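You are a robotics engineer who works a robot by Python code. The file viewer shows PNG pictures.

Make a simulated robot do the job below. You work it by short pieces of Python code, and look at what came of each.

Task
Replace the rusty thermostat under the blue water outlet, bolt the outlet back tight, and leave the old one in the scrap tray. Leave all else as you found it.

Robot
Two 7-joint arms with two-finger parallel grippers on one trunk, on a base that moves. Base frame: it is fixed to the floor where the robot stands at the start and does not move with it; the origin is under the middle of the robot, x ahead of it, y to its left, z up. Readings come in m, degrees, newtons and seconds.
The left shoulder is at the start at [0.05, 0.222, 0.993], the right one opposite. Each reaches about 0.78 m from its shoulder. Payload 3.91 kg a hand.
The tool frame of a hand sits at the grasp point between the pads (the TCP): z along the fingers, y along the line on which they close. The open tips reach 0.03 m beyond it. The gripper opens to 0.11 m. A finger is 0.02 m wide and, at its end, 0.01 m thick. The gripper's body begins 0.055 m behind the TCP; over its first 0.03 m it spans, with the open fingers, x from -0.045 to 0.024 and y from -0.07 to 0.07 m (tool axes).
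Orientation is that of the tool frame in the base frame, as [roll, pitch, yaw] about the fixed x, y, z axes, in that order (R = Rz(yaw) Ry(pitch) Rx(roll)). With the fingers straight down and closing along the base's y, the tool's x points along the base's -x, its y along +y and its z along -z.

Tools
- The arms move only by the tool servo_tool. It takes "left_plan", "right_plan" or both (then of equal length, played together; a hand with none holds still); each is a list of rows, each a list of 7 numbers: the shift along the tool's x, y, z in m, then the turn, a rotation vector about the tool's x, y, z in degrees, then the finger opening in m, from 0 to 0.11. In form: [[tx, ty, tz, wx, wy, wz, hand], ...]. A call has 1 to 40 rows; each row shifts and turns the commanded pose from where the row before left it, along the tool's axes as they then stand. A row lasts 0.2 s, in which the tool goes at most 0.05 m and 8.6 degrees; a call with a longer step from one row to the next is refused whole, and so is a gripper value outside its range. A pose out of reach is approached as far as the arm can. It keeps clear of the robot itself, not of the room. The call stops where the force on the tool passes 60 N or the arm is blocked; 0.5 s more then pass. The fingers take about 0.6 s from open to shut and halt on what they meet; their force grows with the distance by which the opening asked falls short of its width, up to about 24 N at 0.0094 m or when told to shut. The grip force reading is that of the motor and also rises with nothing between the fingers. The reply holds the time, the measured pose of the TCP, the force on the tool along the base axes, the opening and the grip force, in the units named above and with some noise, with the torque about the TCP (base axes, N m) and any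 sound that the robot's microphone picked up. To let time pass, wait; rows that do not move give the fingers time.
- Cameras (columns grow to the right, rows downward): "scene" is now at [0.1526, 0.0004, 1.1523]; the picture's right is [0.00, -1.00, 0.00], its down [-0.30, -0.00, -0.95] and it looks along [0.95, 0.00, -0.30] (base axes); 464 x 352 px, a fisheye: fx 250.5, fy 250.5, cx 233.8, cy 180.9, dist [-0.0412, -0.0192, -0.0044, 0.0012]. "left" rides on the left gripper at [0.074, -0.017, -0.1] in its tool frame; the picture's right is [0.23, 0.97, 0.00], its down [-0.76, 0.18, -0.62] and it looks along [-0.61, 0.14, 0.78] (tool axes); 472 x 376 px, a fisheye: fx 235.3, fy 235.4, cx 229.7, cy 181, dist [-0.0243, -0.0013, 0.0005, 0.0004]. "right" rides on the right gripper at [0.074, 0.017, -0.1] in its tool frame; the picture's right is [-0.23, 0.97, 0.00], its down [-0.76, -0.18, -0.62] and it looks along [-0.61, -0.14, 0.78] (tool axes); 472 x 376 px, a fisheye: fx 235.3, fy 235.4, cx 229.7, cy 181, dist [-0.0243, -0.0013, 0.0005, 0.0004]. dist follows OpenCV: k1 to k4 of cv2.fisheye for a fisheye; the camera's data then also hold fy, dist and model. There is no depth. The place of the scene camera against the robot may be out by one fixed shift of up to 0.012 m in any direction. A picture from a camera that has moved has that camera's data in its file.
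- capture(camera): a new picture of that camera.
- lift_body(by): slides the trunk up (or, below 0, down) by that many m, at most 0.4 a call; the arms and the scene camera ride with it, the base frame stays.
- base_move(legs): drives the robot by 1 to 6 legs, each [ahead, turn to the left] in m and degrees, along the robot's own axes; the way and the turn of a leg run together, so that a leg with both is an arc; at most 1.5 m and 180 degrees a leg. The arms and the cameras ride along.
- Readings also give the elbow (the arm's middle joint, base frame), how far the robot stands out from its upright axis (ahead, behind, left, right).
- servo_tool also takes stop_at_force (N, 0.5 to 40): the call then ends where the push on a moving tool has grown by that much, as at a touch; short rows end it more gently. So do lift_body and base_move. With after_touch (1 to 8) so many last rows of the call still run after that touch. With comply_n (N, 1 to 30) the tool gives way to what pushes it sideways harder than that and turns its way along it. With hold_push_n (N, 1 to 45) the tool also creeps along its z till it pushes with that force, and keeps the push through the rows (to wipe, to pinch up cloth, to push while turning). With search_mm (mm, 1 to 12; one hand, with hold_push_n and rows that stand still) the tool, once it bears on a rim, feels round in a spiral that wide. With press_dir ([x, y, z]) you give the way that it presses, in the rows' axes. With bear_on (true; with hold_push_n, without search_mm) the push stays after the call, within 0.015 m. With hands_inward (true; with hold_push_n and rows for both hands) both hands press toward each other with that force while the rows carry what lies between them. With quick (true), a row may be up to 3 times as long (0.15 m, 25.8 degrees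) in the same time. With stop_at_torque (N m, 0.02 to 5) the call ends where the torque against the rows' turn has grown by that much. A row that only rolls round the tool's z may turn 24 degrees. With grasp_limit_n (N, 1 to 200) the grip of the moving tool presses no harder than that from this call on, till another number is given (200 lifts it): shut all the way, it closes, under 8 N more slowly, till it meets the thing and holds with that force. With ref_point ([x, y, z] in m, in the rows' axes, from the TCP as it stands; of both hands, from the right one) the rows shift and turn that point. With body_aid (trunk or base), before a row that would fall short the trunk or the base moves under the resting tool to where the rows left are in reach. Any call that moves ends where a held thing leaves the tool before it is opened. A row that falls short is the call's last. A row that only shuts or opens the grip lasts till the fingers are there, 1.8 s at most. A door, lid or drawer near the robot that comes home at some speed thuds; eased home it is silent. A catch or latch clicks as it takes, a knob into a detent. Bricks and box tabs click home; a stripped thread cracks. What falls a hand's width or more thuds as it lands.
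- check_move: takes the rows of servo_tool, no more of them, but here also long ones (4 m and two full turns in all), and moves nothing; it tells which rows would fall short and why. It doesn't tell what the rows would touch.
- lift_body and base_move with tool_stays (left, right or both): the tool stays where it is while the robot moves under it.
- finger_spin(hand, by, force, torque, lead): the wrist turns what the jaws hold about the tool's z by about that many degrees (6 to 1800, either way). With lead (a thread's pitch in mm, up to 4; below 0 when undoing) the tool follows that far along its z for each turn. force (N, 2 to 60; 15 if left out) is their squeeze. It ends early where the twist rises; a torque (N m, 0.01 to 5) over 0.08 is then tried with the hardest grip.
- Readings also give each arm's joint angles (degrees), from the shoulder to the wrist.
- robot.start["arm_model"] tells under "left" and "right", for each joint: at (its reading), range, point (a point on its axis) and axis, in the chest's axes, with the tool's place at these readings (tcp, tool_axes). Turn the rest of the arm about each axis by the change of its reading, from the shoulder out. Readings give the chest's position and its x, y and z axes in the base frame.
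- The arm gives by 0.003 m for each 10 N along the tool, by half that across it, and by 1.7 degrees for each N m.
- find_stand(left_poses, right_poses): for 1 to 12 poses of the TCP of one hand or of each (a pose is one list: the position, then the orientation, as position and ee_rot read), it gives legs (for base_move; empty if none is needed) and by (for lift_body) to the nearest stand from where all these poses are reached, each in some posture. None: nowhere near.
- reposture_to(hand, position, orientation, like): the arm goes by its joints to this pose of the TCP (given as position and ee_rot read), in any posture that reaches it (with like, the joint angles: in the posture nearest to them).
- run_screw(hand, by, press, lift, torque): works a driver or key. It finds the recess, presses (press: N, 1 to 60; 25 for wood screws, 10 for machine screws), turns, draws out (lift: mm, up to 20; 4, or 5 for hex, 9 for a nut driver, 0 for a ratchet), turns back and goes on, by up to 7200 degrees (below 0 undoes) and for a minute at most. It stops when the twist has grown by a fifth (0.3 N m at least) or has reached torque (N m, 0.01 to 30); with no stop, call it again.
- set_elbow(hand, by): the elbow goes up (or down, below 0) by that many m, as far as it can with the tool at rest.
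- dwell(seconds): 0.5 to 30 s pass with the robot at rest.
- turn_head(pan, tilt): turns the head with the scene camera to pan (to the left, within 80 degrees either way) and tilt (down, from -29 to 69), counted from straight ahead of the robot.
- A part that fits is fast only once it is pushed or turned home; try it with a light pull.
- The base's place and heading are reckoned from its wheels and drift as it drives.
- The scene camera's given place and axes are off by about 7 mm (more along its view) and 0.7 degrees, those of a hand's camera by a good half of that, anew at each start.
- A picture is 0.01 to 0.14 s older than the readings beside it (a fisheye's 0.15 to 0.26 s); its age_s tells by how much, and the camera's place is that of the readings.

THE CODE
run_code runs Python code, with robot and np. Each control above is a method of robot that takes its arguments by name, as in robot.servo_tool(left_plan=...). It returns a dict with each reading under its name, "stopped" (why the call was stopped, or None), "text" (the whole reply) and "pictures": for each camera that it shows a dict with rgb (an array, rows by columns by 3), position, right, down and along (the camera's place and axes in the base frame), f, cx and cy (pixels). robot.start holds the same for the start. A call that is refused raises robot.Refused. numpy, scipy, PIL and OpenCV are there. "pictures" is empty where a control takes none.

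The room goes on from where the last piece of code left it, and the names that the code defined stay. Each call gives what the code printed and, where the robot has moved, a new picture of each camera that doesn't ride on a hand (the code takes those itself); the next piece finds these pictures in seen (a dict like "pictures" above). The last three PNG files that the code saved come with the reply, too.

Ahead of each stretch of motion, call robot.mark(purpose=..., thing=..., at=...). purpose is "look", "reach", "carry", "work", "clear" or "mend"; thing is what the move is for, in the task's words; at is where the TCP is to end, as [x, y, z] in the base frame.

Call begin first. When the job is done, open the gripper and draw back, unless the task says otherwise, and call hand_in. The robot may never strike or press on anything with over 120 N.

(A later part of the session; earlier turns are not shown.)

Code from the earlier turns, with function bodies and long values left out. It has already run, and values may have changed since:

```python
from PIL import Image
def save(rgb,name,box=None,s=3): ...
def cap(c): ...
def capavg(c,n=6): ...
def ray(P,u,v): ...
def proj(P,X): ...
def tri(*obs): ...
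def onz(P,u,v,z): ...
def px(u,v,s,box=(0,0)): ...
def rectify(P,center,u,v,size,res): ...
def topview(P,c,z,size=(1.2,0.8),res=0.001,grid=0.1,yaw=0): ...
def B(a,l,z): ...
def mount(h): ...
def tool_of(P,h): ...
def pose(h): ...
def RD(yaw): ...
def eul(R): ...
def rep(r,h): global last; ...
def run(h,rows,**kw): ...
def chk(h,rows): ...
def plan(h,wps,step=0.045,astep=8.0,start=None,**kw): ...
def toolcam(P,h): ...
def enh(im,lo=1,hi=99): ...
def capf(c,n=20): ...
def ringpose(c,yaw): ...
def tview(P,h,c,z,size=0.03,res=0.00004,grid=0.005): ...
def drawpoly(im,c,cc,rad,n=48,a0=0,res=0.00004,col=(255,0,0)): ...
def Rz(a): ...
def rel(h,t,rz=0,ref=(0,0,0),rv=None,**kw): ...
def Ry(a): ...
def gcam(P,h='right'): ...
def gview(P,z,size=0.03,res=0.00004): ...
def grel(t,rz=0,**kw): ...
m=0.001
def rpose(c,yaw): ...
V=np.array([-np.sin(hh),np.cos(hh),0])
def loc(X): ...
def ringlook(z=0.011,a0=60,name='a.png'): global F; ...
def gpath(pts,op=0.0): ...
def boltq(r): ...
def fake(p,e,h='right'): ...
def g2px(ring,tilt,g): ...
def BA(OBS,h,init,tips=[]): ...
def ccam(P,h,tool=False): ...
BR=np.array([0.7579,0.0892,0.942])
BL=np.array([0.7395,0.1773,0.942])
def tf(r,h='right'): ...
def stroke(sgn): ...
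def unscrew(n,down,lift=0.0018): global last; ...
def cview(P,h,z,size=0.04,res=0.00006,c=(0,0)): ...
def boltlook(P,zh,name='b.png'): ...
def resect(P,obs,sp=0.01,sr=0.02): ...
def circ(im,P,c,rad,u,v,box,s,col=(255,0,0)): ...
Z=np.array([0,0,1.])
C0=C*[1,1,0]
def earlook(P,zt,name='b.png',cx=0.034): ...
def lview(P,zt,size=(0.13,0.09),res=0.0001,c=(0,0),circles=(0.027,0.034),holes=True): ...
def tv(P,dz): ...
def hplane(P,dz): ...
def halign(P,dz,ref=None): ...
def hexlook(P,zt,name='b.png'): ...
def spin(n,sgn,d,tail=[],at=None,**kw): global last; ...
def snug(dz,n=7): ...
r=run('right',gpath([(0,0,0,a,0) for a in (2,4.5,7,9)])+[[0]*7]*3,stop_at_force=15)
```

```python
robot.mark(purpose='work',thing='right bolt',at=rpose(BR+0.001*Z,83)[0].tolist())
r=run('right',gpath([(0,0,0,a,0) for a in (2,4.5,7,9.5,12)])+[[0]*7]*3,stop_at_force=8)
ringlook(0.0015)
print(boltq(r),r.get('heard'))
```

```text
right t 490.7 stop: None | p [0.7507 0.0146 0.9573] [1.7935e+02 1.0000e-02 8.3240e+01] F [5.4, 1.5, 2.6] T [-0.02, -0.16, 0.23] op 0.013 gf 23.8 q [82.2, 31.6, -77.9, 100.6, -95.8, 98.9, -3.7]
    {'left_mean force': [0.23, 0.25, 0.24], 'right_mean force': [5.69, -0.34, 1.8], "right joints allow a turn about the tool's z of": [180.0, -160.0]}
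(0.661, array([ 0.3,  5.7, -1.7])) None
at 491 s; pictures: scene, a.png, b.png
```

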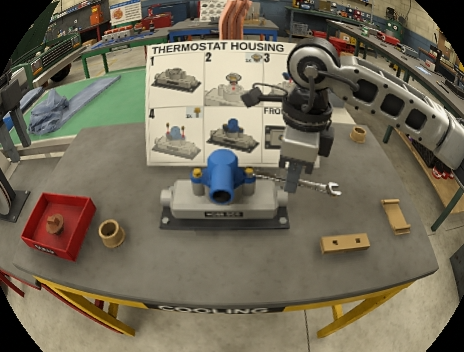

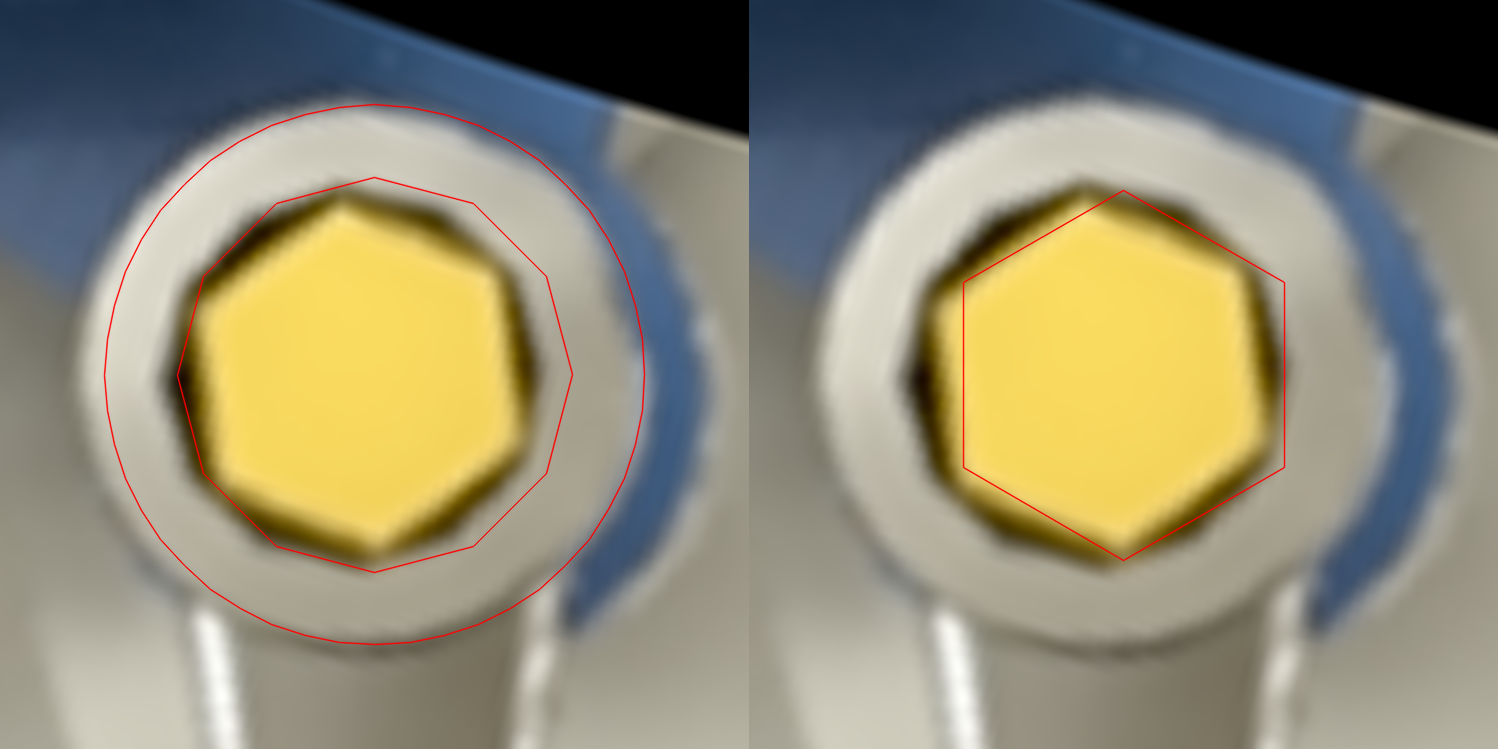

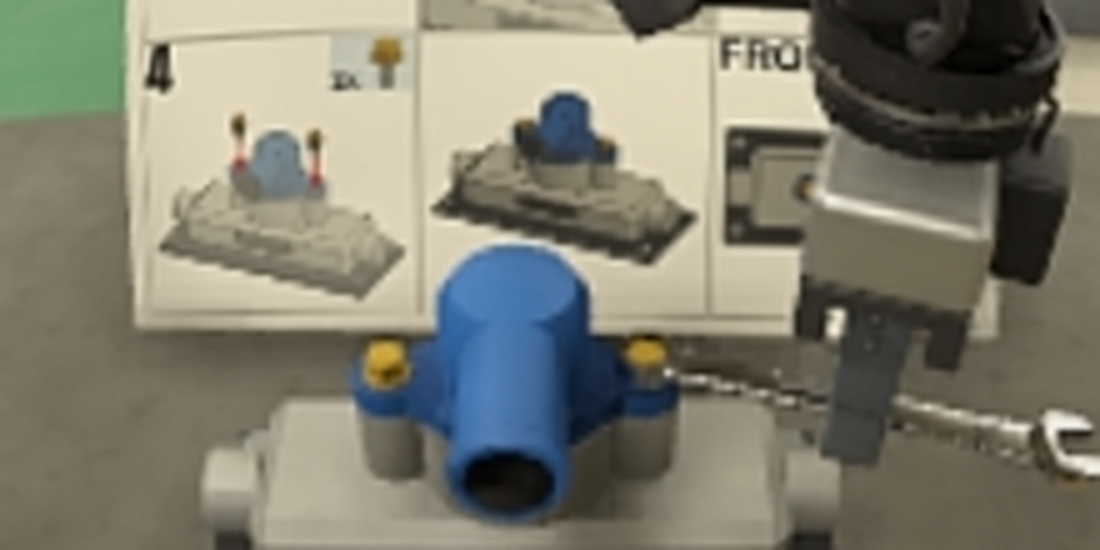

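```python
st=rpose(BR+0.015*Z,89)
rows=plan('right',[rpose(BR+0.07*Z,85),rpose(BL+0.07*Z,12),rpose(BL+0.04*Z,8),rpose(BL+0.016*Z,8)],start=st,step=0.028,astep=6,blend=0.025)
p,R=pose('right')
pre=plan('right',[st])
sw=plan('right',[rpose(BL,8),rpose(BL,-7),rpose(BL,-22),rpose(BL,-40)],start=rpose(BL+0.016*Z,8))
print(len(pre),len(rows),len(sw));chk('right',pre+rows+sw)
S=capavg('scene',20)
Image.fromarray(topview(S,C0[:2],0.955,size=(0.2,0.2),res=0.00025,grid=0,yaw=12)).save('a.png')
```

```text
1 18 8
27 every row is in reach
at 491 s; pictures: scene, a.png
```

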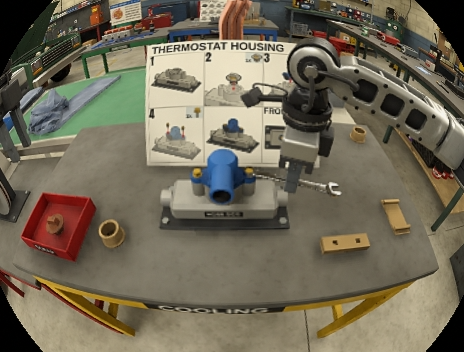

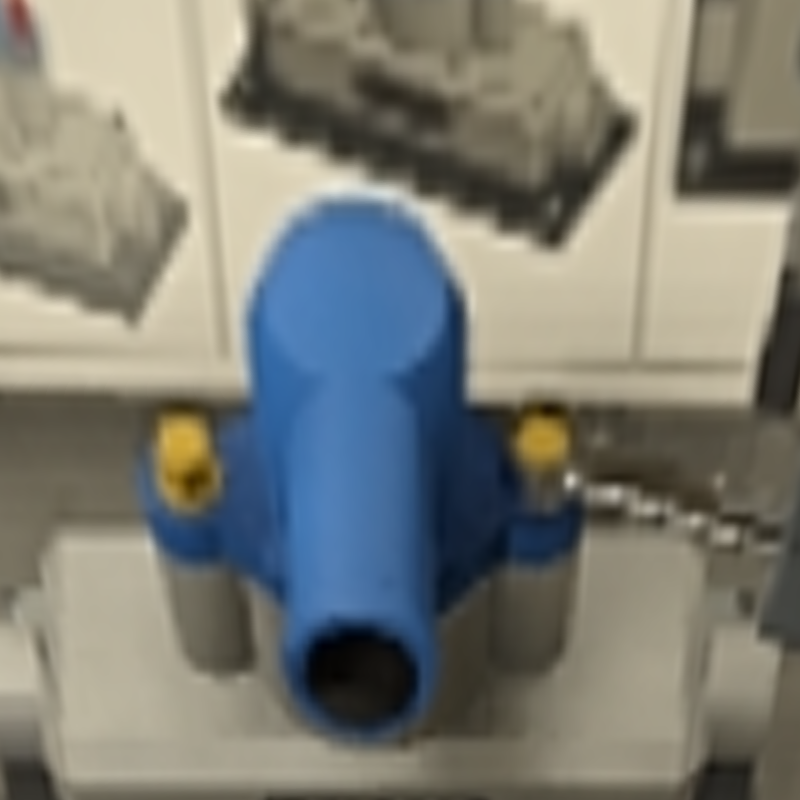

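```python
robot.mark(purpose='clear',thing='right bolt',at=rpose(BR+0.02*Z,89)[0].tolist())
r=run('right',gpath([(0,0,0,-3.5,0),(0,0,-0.5*m,-6.3,0),(0,0,-2*m,-6.3,0),(0,0,-5*m,-6.3,0),(0,0,-10*m,-6.3,0),(0,0,-20*m,-6.3,0)]))
ringlook(0.02)
print(boltq(r),r.get('heard'))
```

```text
right t 492.3 stop: None | p [0.7556 0.0127 0.9768] [ 1.798e+02 -1.200e-01  8.912e+01] F [-0.4, -0.5, -0.1] T [0.01, -0.01, 0.02] op 0.0127 gf 24.4 q [84.2, 31.2, -76.7, 98.5, -93.5, 100.7, -10.8]
    {"right joints allow a turn about the tool's z of": [180.0, -160.0]}
(-0.01, array([-0.5, -0.4,  0.1])) None
at 492 s; pictures: scene, a.png, b.png
```

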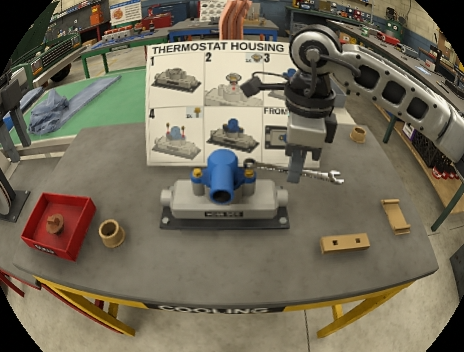

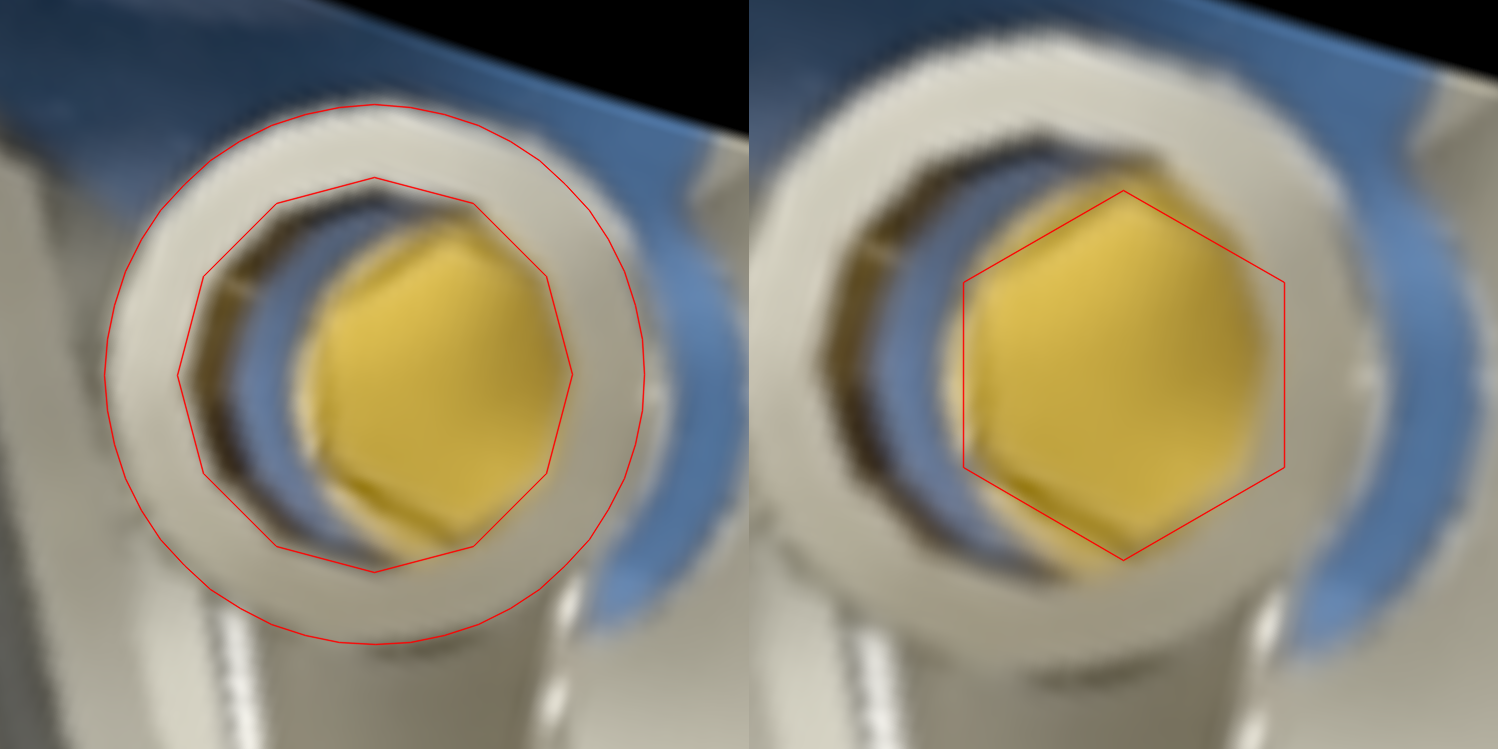

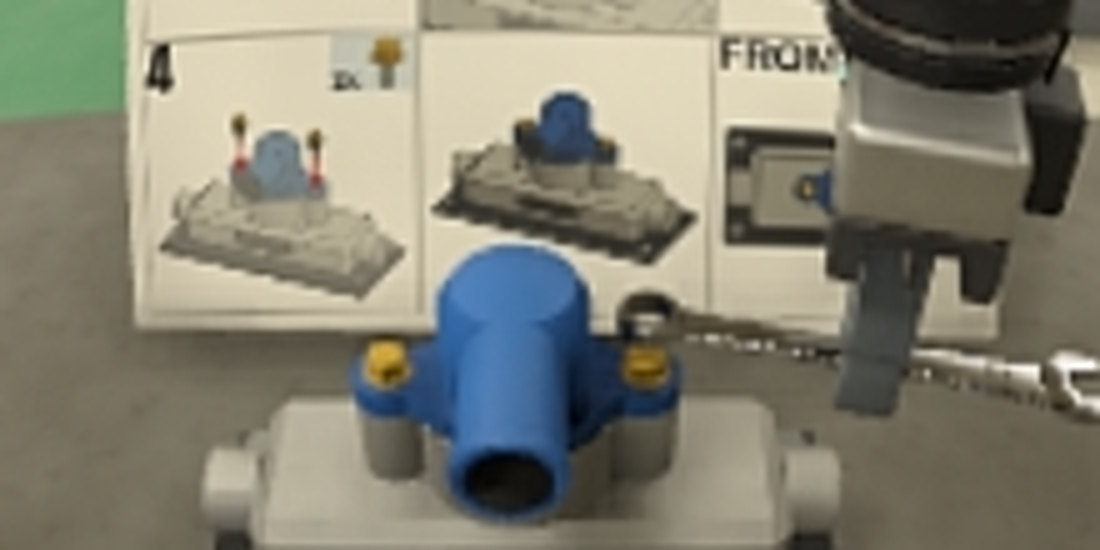

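```python
tg=rpose(BL+0.015*Z,8)
robot.mark(purpose='carry',thing='spanner',at=tg[0].tolist())
rows=plan('right',[rpose(BR+0.072*Z,85),rpose(BL+0.072*Z+0.005*V,8),rpose(BL+0.04*Z+0.002*V,8),tg],step=0.028,astep=6,blend=0.02,hold=3)
r=run('right',rows)
ringlook(0.015)
P=capavg('right',10);save(P['rgb'],'c.png',None,s=2)
print(boltq(r),pose('right')[0],tg[0])
```

```text
right t 496.8 stop: None | p [0.662  0.1675 0.97  ] [-1.7985e+02 -4.0000e-02  8.5900e+00] F [-0.9, 0.5, -0.2] T [-0.01, -0.02, 0.02] op 0.0127 gf 24.0 q [94.2, 4.3, -89.8, 90.5, -86.0, 90.3, 89.6]
    {'left_mean force': [0.0, -0.16, -0.08], 'right_mean force': [-0.06, -0.07, -0.69], "right joints allow a turn about the tool's z of": [80.0, -260.0]}
(0.025, array([-0.1,  0.1,  0.7])) [0.6619741  0.16752508 0.96999564] [0.66443768 0.16675068 0.97      ]
at 497 s; pictures: scene, a.png, b.png, c.png
```

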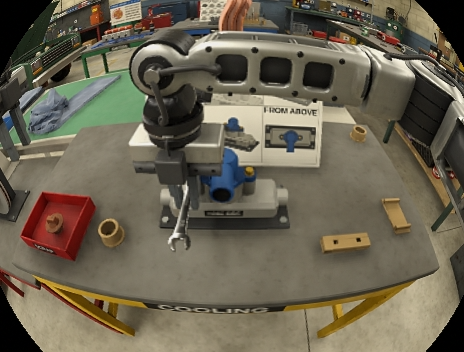

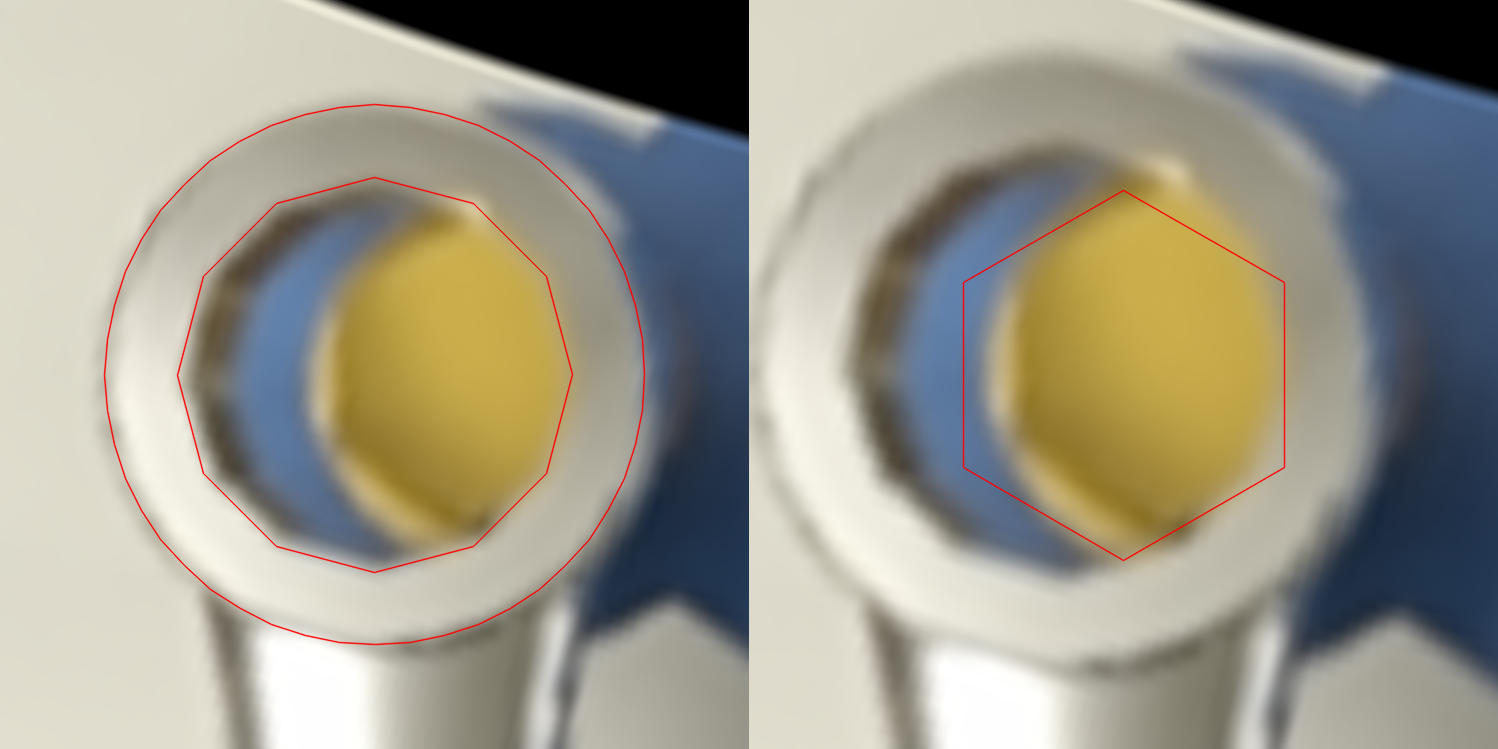

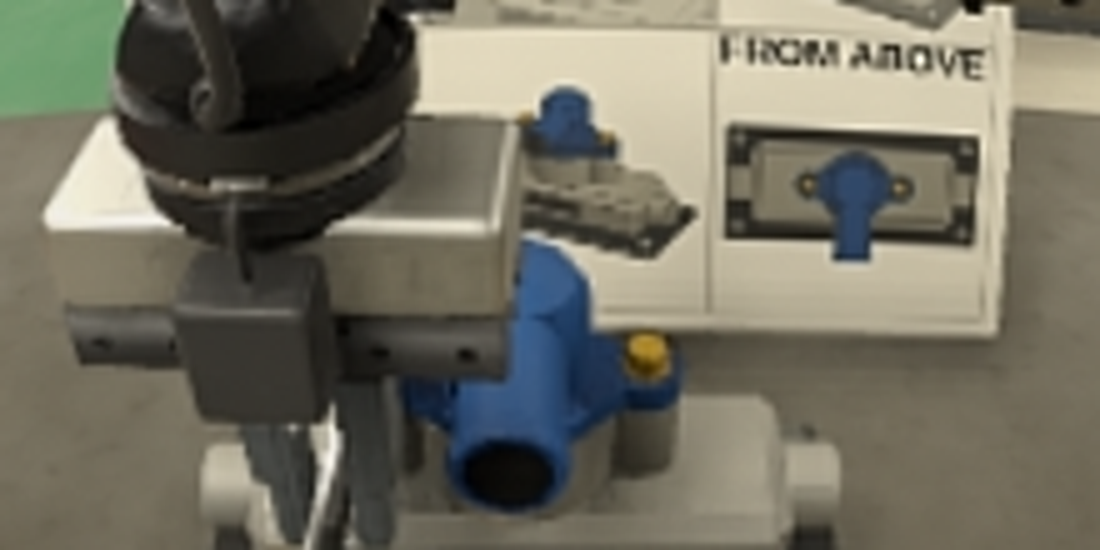

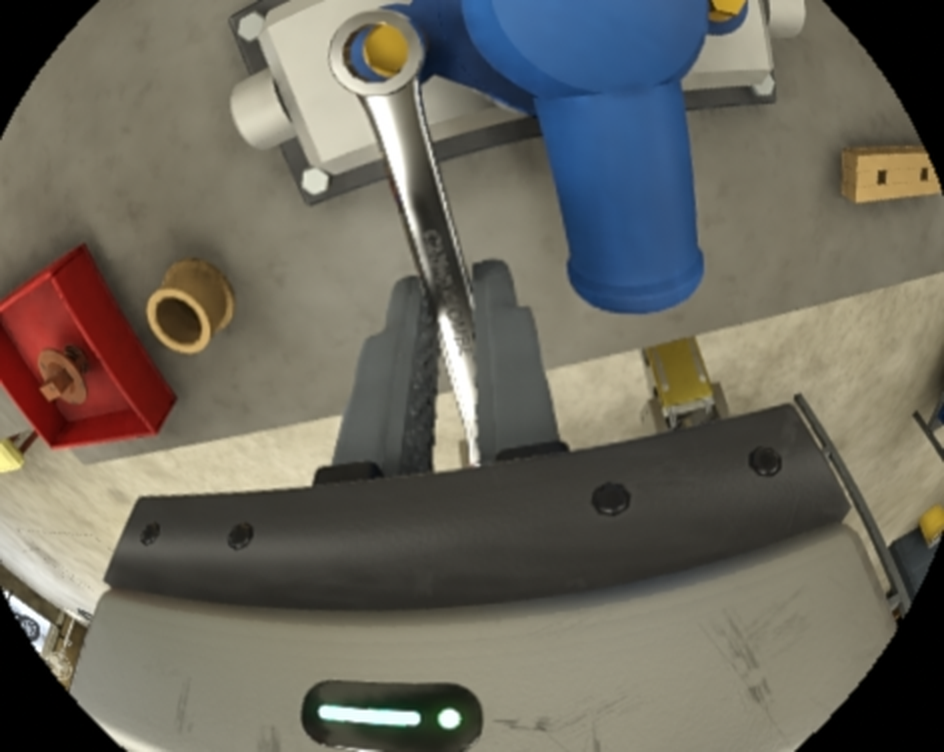

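```python
robot.mark(purpose='carry',thing='spanner',at=rpose(BL+0.0115*Z,8)[0].tolist())
r=run('right',gpath([(0.7*m,1.85*m,3.2*m,0.5,0)])+[[0]*7]*3)
ringlook(0.0115)
print(boltq(r))
```

```text
right t 497.7 stop: None | p [0.6647 0.1672 0.9657] [ 1.7994e+02 -9.0000e-02  7.6600e+00] F [-0.3, 0.2, -0.7] T [-0.02, -0.03, 0.02] op 0.0127 gf 24.3 q [93.9, 4.3, -90.2, 90.4, -86.2, 90.2, 90.3]
    {'left_mean force': [-0.06, 0.0, 0.02], 'right_mean force': [-0.03, 0.02, -0.71], "right joints allow a turn about the tool's z of": [80.0, -260.0]}
(0.018, array([-0. , -0. ,  0.7]))
at 498 s; pictures: scene, a.png, b.png
```

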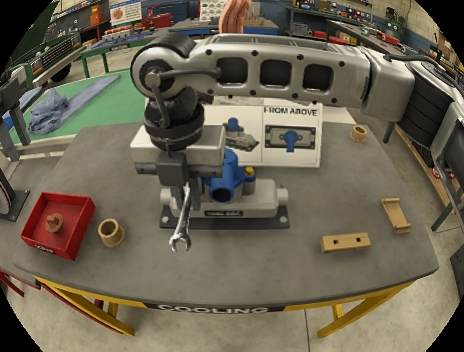

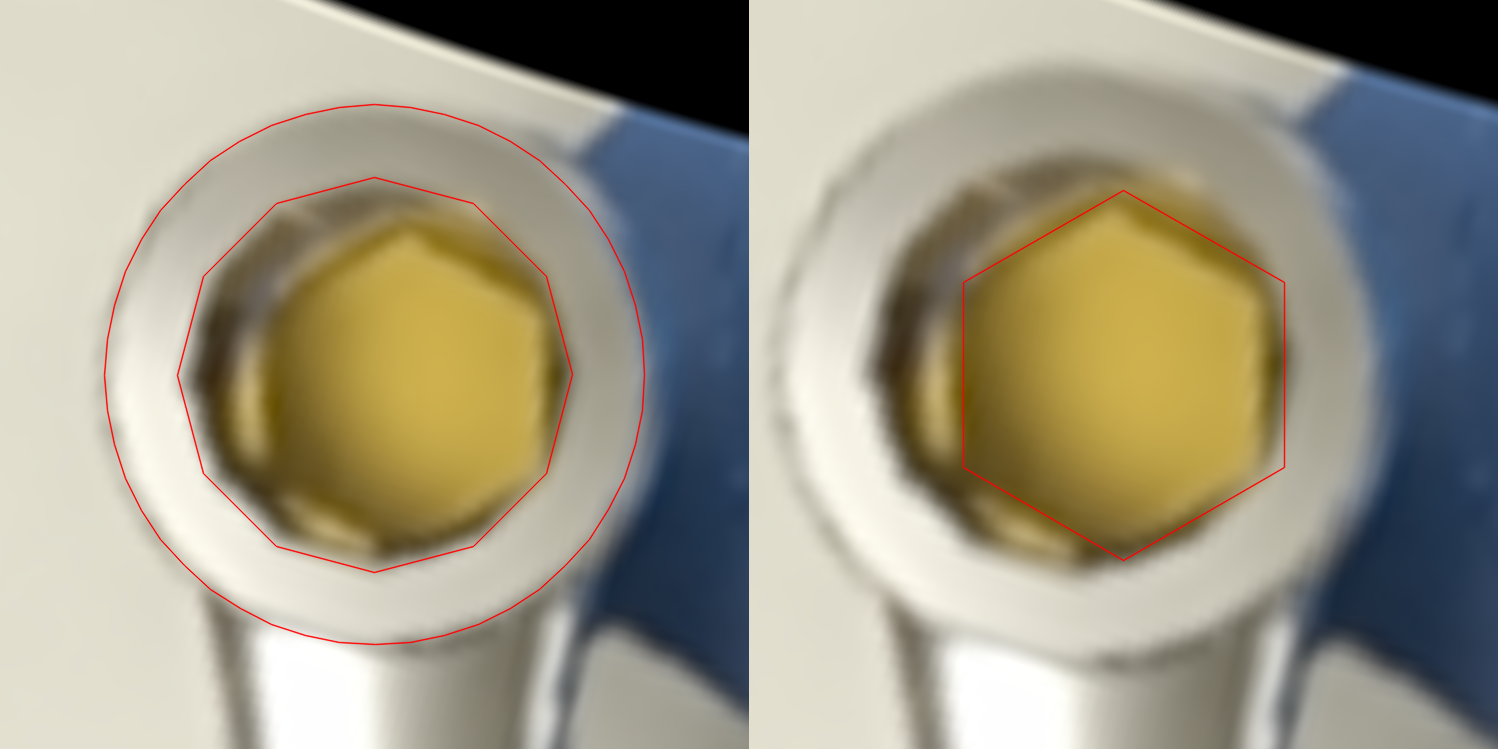

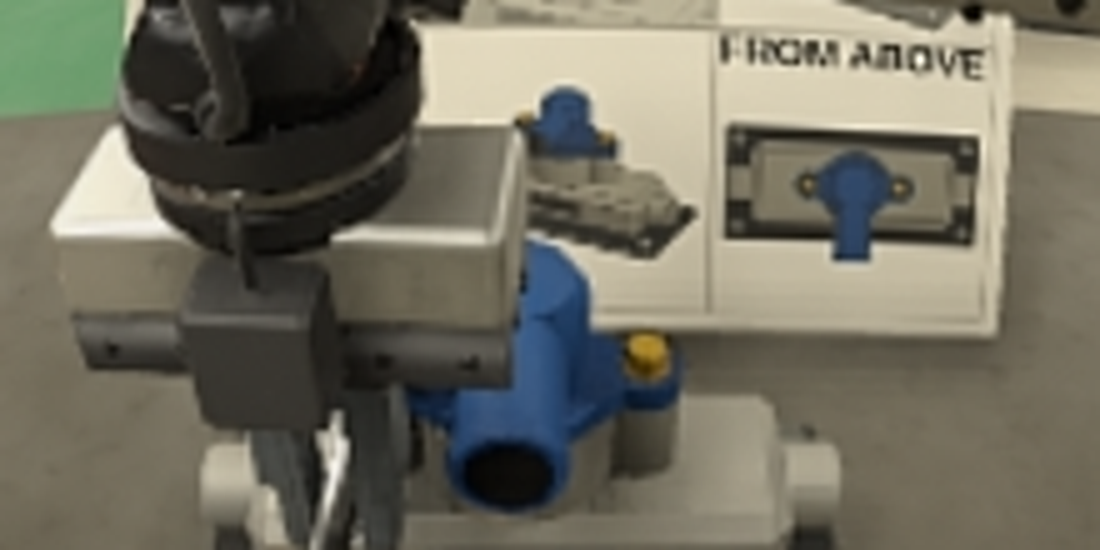

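```python
robot.mark(purpose='carry',thing='spanner',at=rpose(BL+0.001*Z,8)[0].tolist())
r=run('right',gpath([(-0.1*m,-0.5*m,z*m,0,0) for z in (0.7,2.5,5,7.5,9.5)])+[[0]*7]*3)
ringlook(0.0015)
print(boltq(r))
```

```text
right t 499.4 stop: None | p [0.6642 0.1672 0.9566] [ 1.7984e+02 -1.7000e-01  7.6600e+00] F [-0.5, 0.0, -0.3] T [0.0, -0.05, 0.03] op 0.0127 gf 24.1 q [93.1, 4.3, -91.0, 90.5, -87.1, 89.4, 90.4]
    {'left_mean force': [0.21, -0.34, -0.09], 'right_mean force': [0.25, -0.47, 0.14], "right joints allow a turn about the tool's z of": [80.0, -260.0]}
(0.068, array([ 0.2,  0.5, -0.1]))
at 499 s; pictures: scene, a.png, b.png
```

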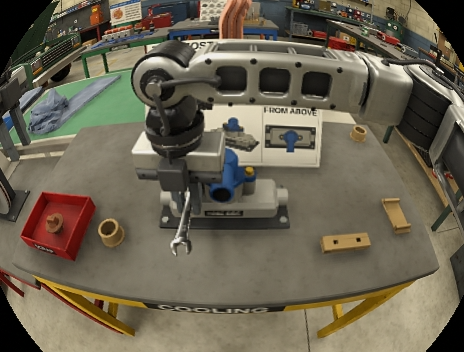

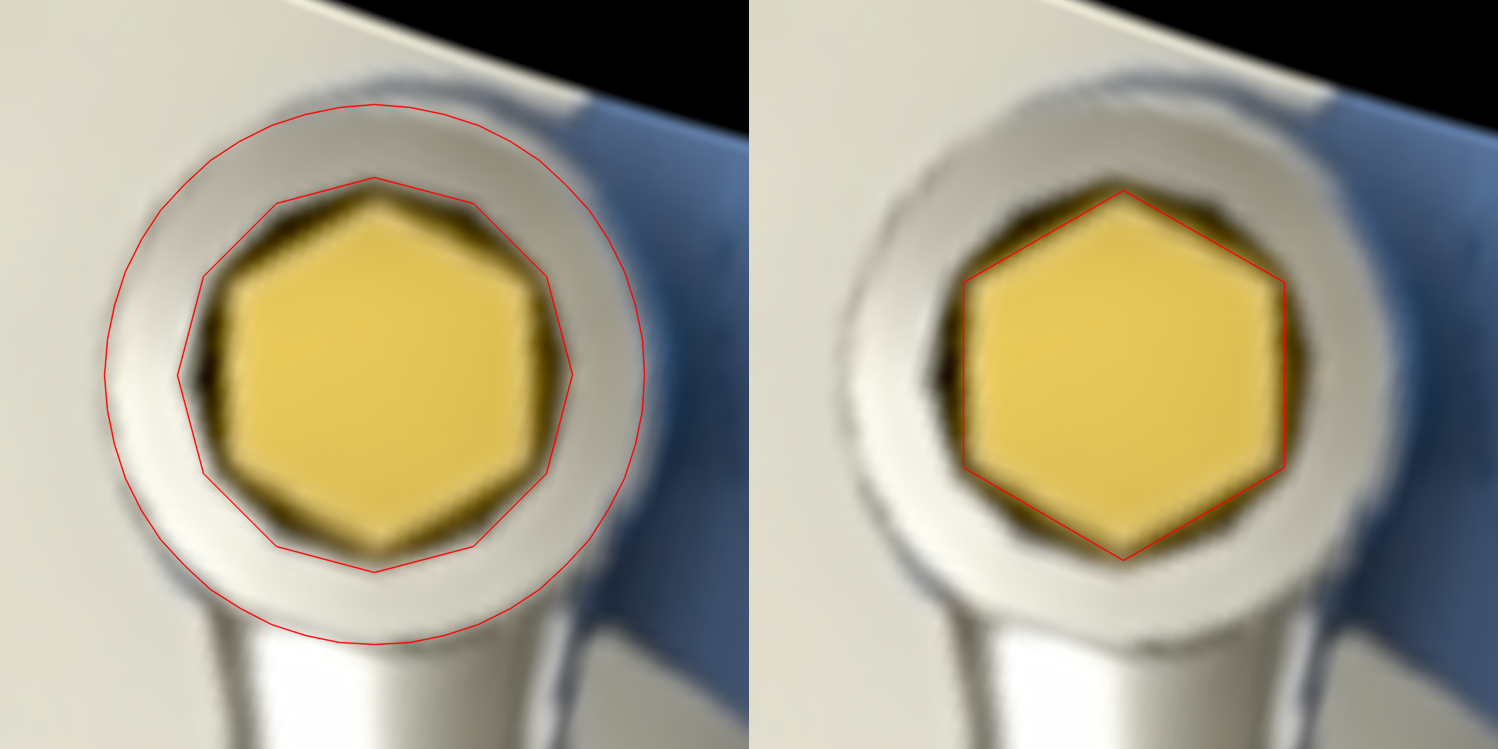

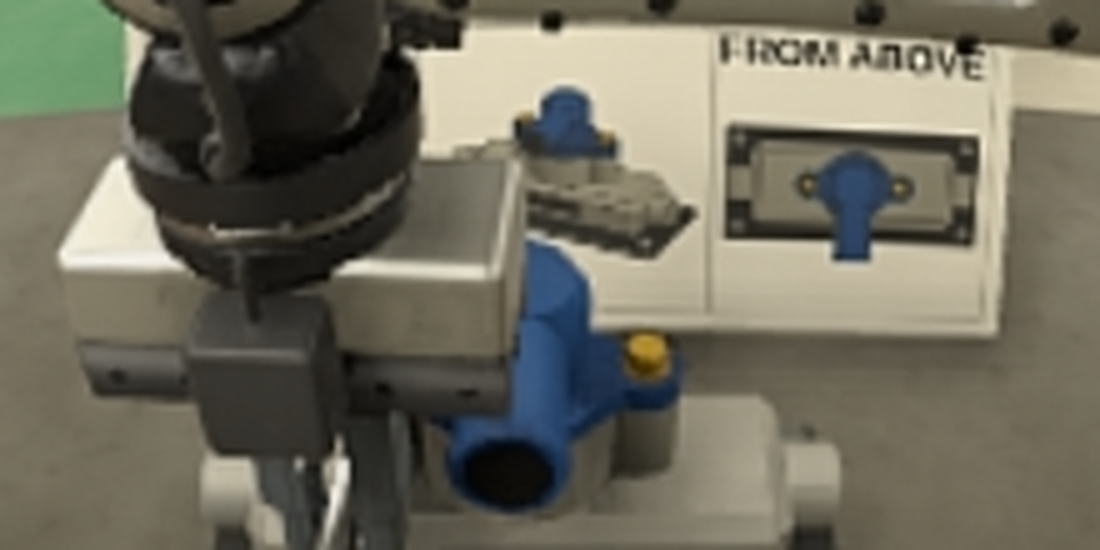

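```python
robot.mark(purpose='work',thing='left bolt',at=rpose(BL+0.001*Z,-37)[0].tolist())
rows=gpath([(0,0,0,a,0) for a in (2,5,8.5,12,15.5,19,22.5,26,29.5,33,36,39,42,44.5)])+[[0]*7]*3
chk('right',rows)
r=run('right',rows,stop_at_force=10)
ringlook(0.0015)
print(boltq(r),r.get('heard'))
```

```text
17 every row is in reach
right t 503.0 stop: None | p [0.6767 0.2196 0.957 ] [ 1.7948e+02 -1.0000e-02 -3.5900e+01] F [-3.8, -7.4, 3.3] T [-0.18, 0.15, 0.34] op 0.0129 gf 23.8 q [93.4, -6.6, -91.6, 73.4, -85.9, 89.5, 127.7]
    {'left_mean force': [0.04, -0.01, 0.12], 'right_mean force': [-4.44, -7.4, 2.68], "right joints allow a turn about the tool's z of": [40.0, -300.0]}
(0.992, array([ 0.7,  8.6, -2.6])) None
at 503 s; pictures: scene, a.png, b.png
```

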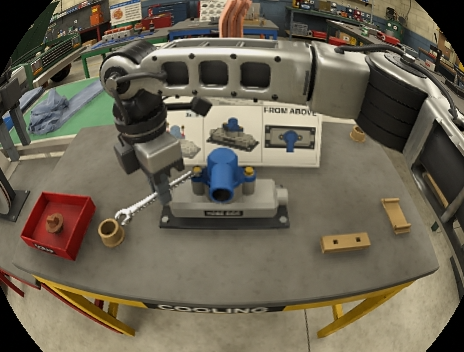

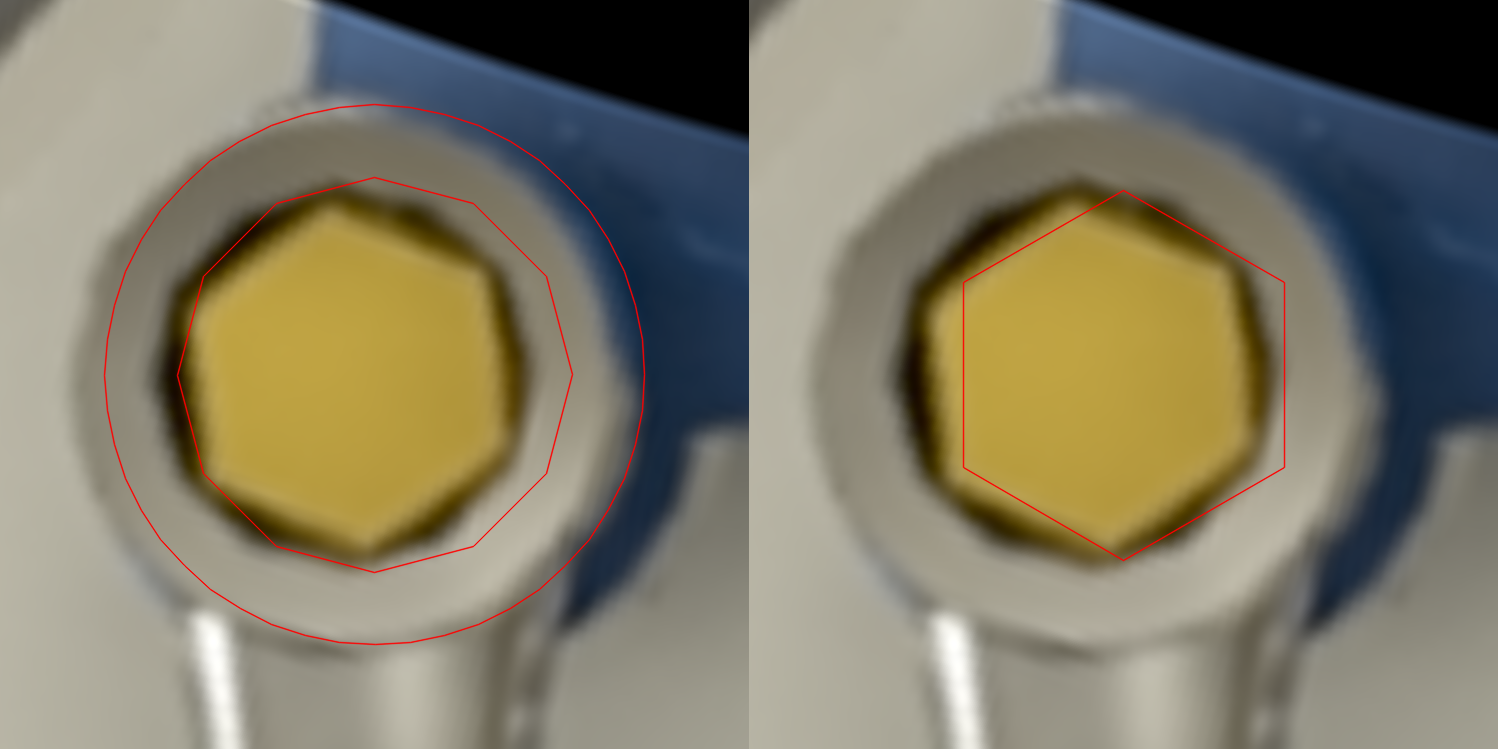

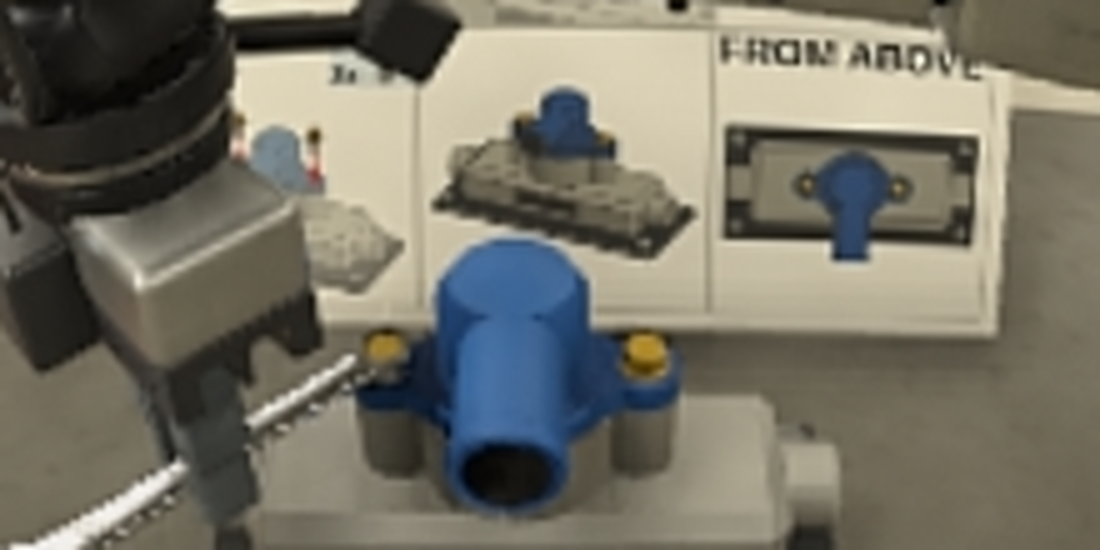

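```python
robot.mark(purpose='clear',thing='left bolt',at=rpose(BL+0.02*Z,-30)[0].tolist())
r=run('right',gpath([(0,0,0,-4,0),(0,0,-0.5*m,-7.1,0),(0,0,-2*m,-7.1,0),(0,0,-5*m,-7.1,0),(0,0,-10*m,-7.1,0),(0,0,-20*m,-7.1,0)]))
ringlook(0.02)
print(boltq(r),r.get('heard'))
```

```text
right t 504.6 stop: None | p [0.6746 0.2151 0.9768] [179.81   0.18 -29.95] F [-0.7, 0.0, -0.4] T [0.03, -0.01, -0.01] op 0.0126 gf 23.7 q [95.3, -5.1, -89.8, 75.8, -84.6, 91.1, 122.8]
    {"right joints allow a turn about the tool's z of": [50.0, -290.0]}
(0.017, array([-0.6,  0.3,  0.4])) None
at 505 s; pictures: scene, a.png, b.png
```

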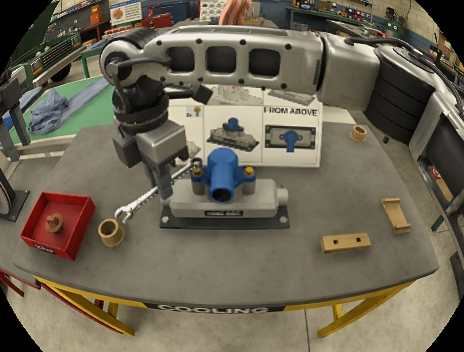

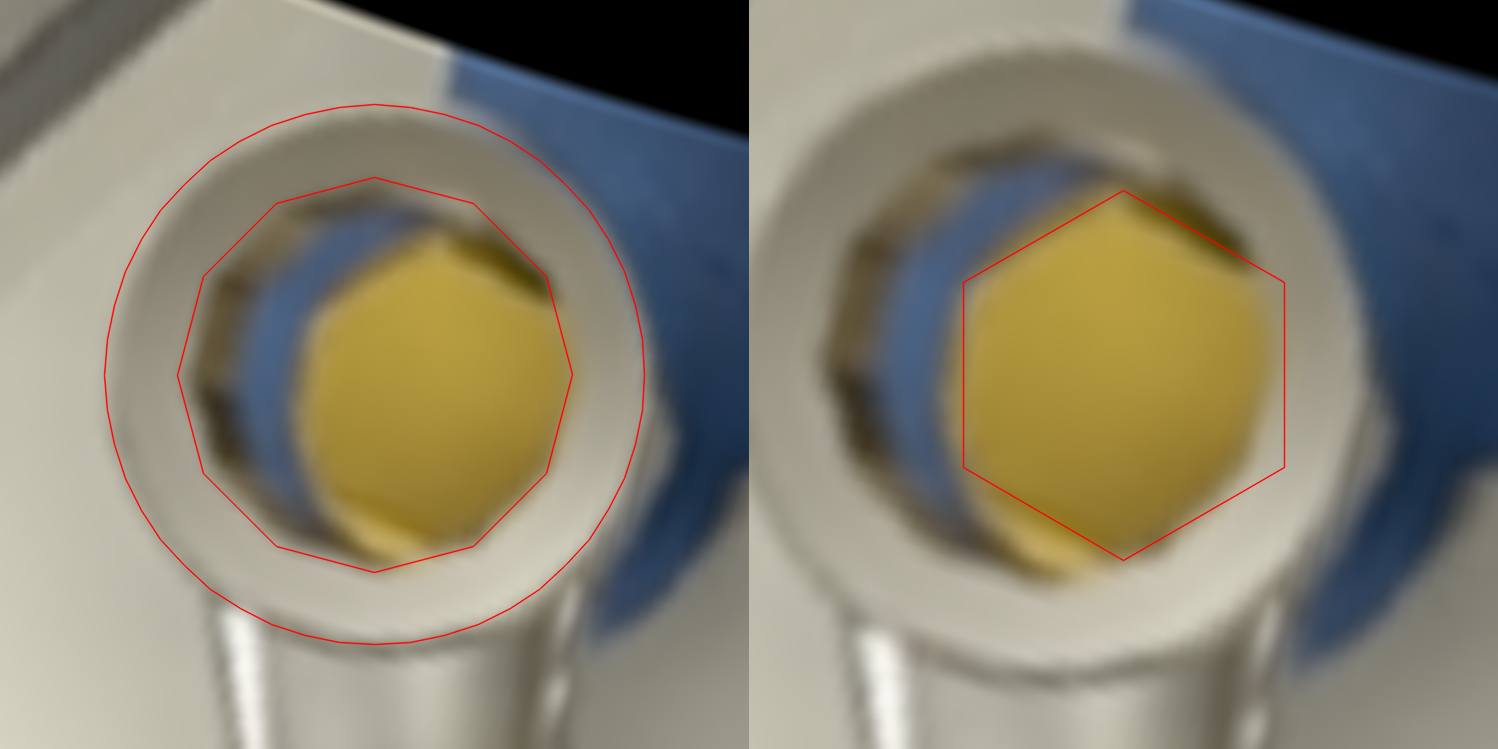

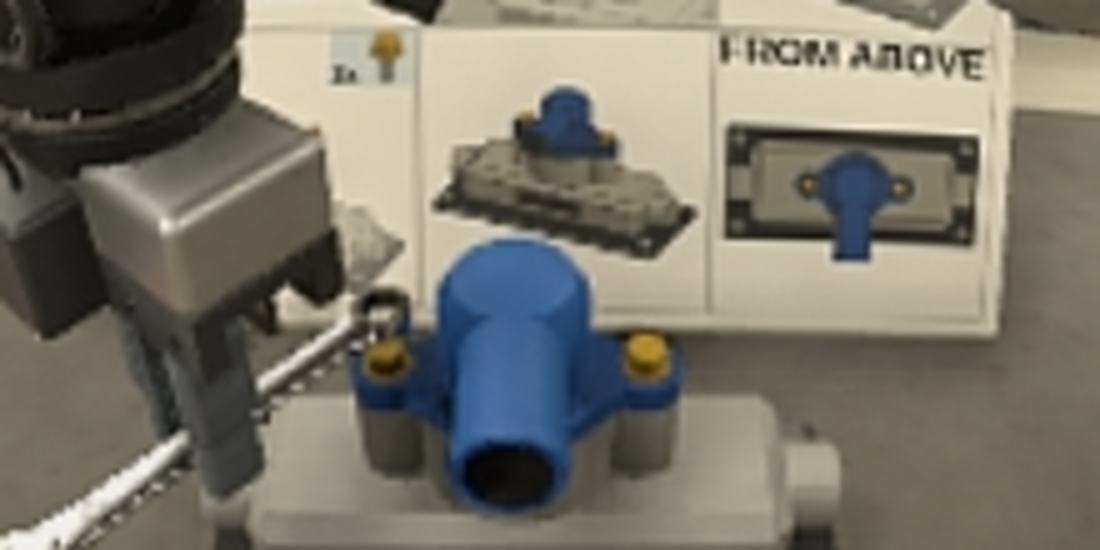

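```python
tg=rpose(BR+0.0135*Z,89)
robot.mark(purpose='carry',thing='spanner',at=tg[0].tolist())
rows=plan('right',[rpose(BL+0.072*Z,-22),rpose(BR+0.072*Z-0.005*V,85),rpose(BR+0.04*Z-0.002*V,89),tg],step=0.028,astep=6.5,blend=0.02,hold=3)
chk('right',rows)
r=run('right',rows)
ringlook(0.0135)
print(boltq(r),pose('right')[0],tg[0])
```

```text
25 every row is in reach
right t 509.7 stop: None | p [0.7579 0.012  0.9679] [179.85   0.2   89.32] F [-0.2, -0.3, -0.4] T [0.02, -0.03, 0.01] op 0.0126 gf 23.8 q [89.0, 32.0, -84.0, 98.5, -90.3, 95.7, -11.0]
    {'left_mean force': [0.2, 0.35, -0.01], 'right_mean force': [0.16, 0.13, -1.01], "right joints allow a turn about the tool's z of": [180.0, -160.0]}
(0.022, array([0.1, 0.2, 1. ])) [0.75788621 0.01204963 0.9679197 ] [0.75657711 0.01341154 0.9685    ]
at 510 s; pictures: scene, a.png, b.png
```

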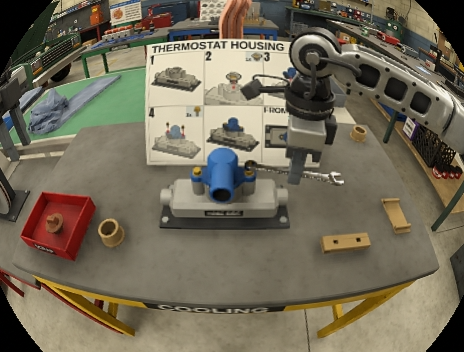

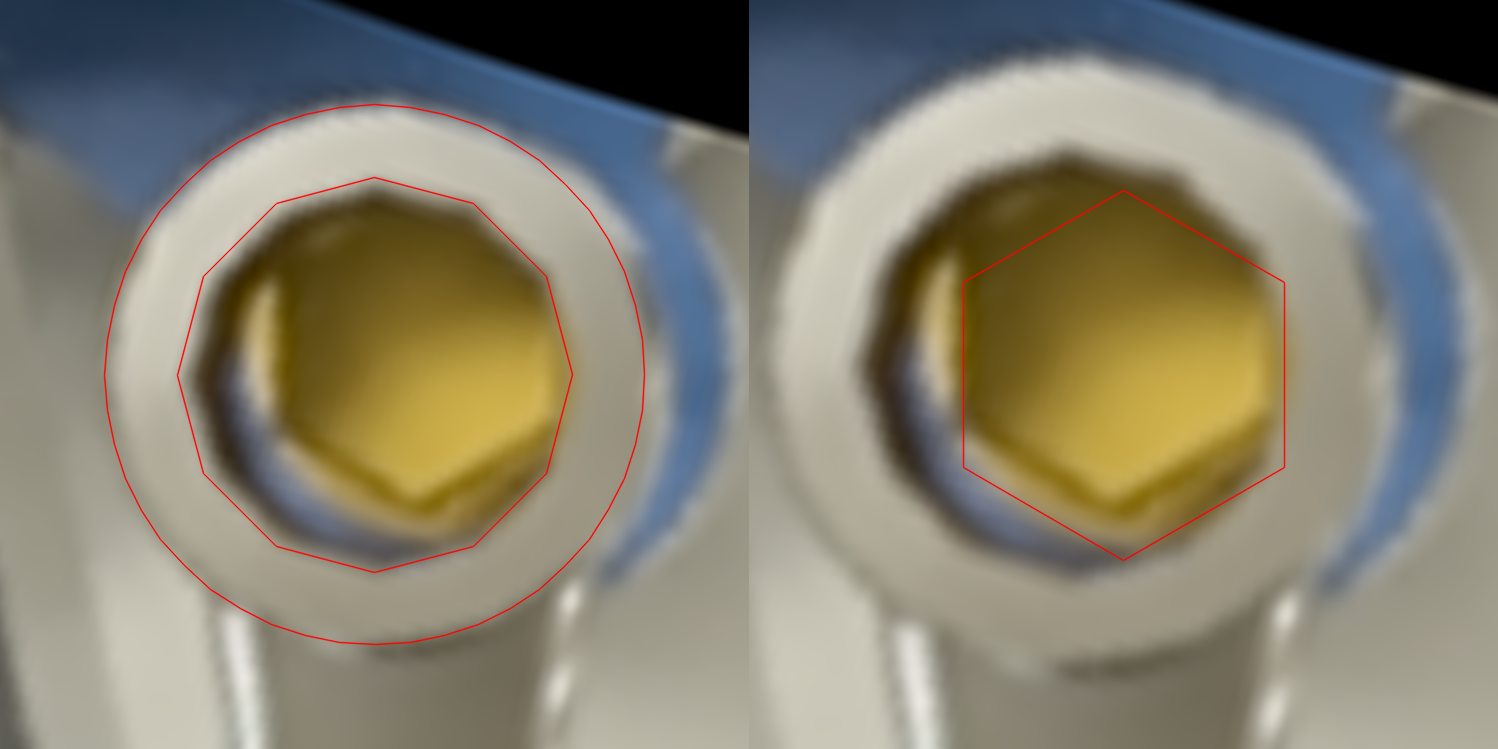

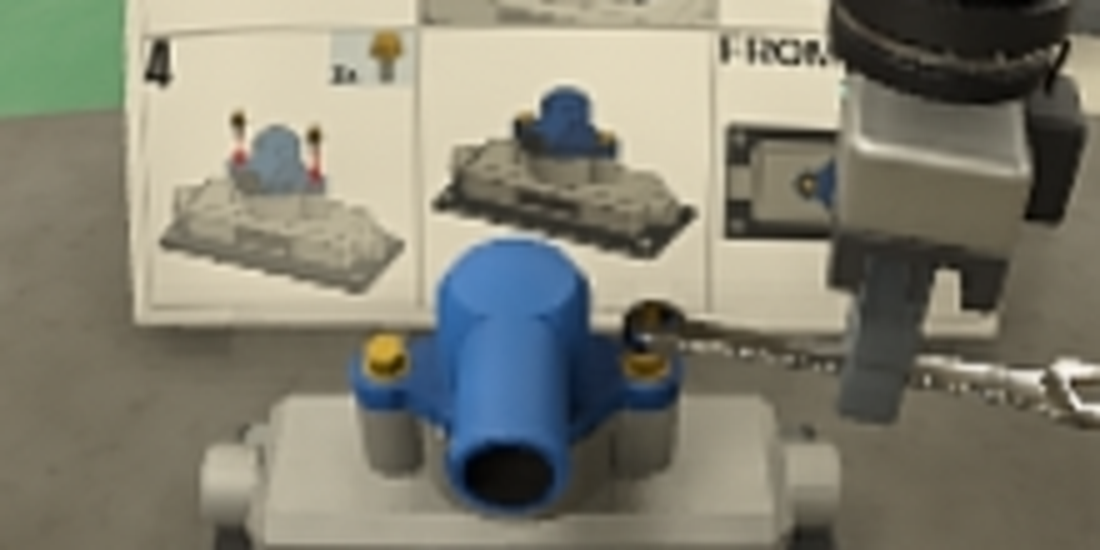

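```python
robot.mark(purpose='carry',thing='spanner',at=rpose(BR+0.0115*Z,89)[0].tolist())
r=run('right',gpath([(1.95*m,-0.35*m,1.5*m,0,0)])+[[0]*7]*3)
ringlook(0.0115)
print(boltq(r))
```

```text
right t 510.6 stop: None | p [0.7563 0.0139 0.9683] [179.8    0.28  89.26] F [-0.4, 0.3, -0.6] T [0.0, 0.0, 0.0] op 0.0126 gf 24.3 q [88.9, 31.6, -84.1, 98.3, -90.4, 95.6, -10.8]
    {'left_mean force': [-0.12, -0.22, 0.0], 'right_mean force': [0.15, -0.08, -0.69], "right joints allow a turn about the tool's z of": [180.0, -160.0]}
(0.011, array([-0.1,  0.1,  0.7]))
at 511 s; pictures: scene, a.png, b.png
```

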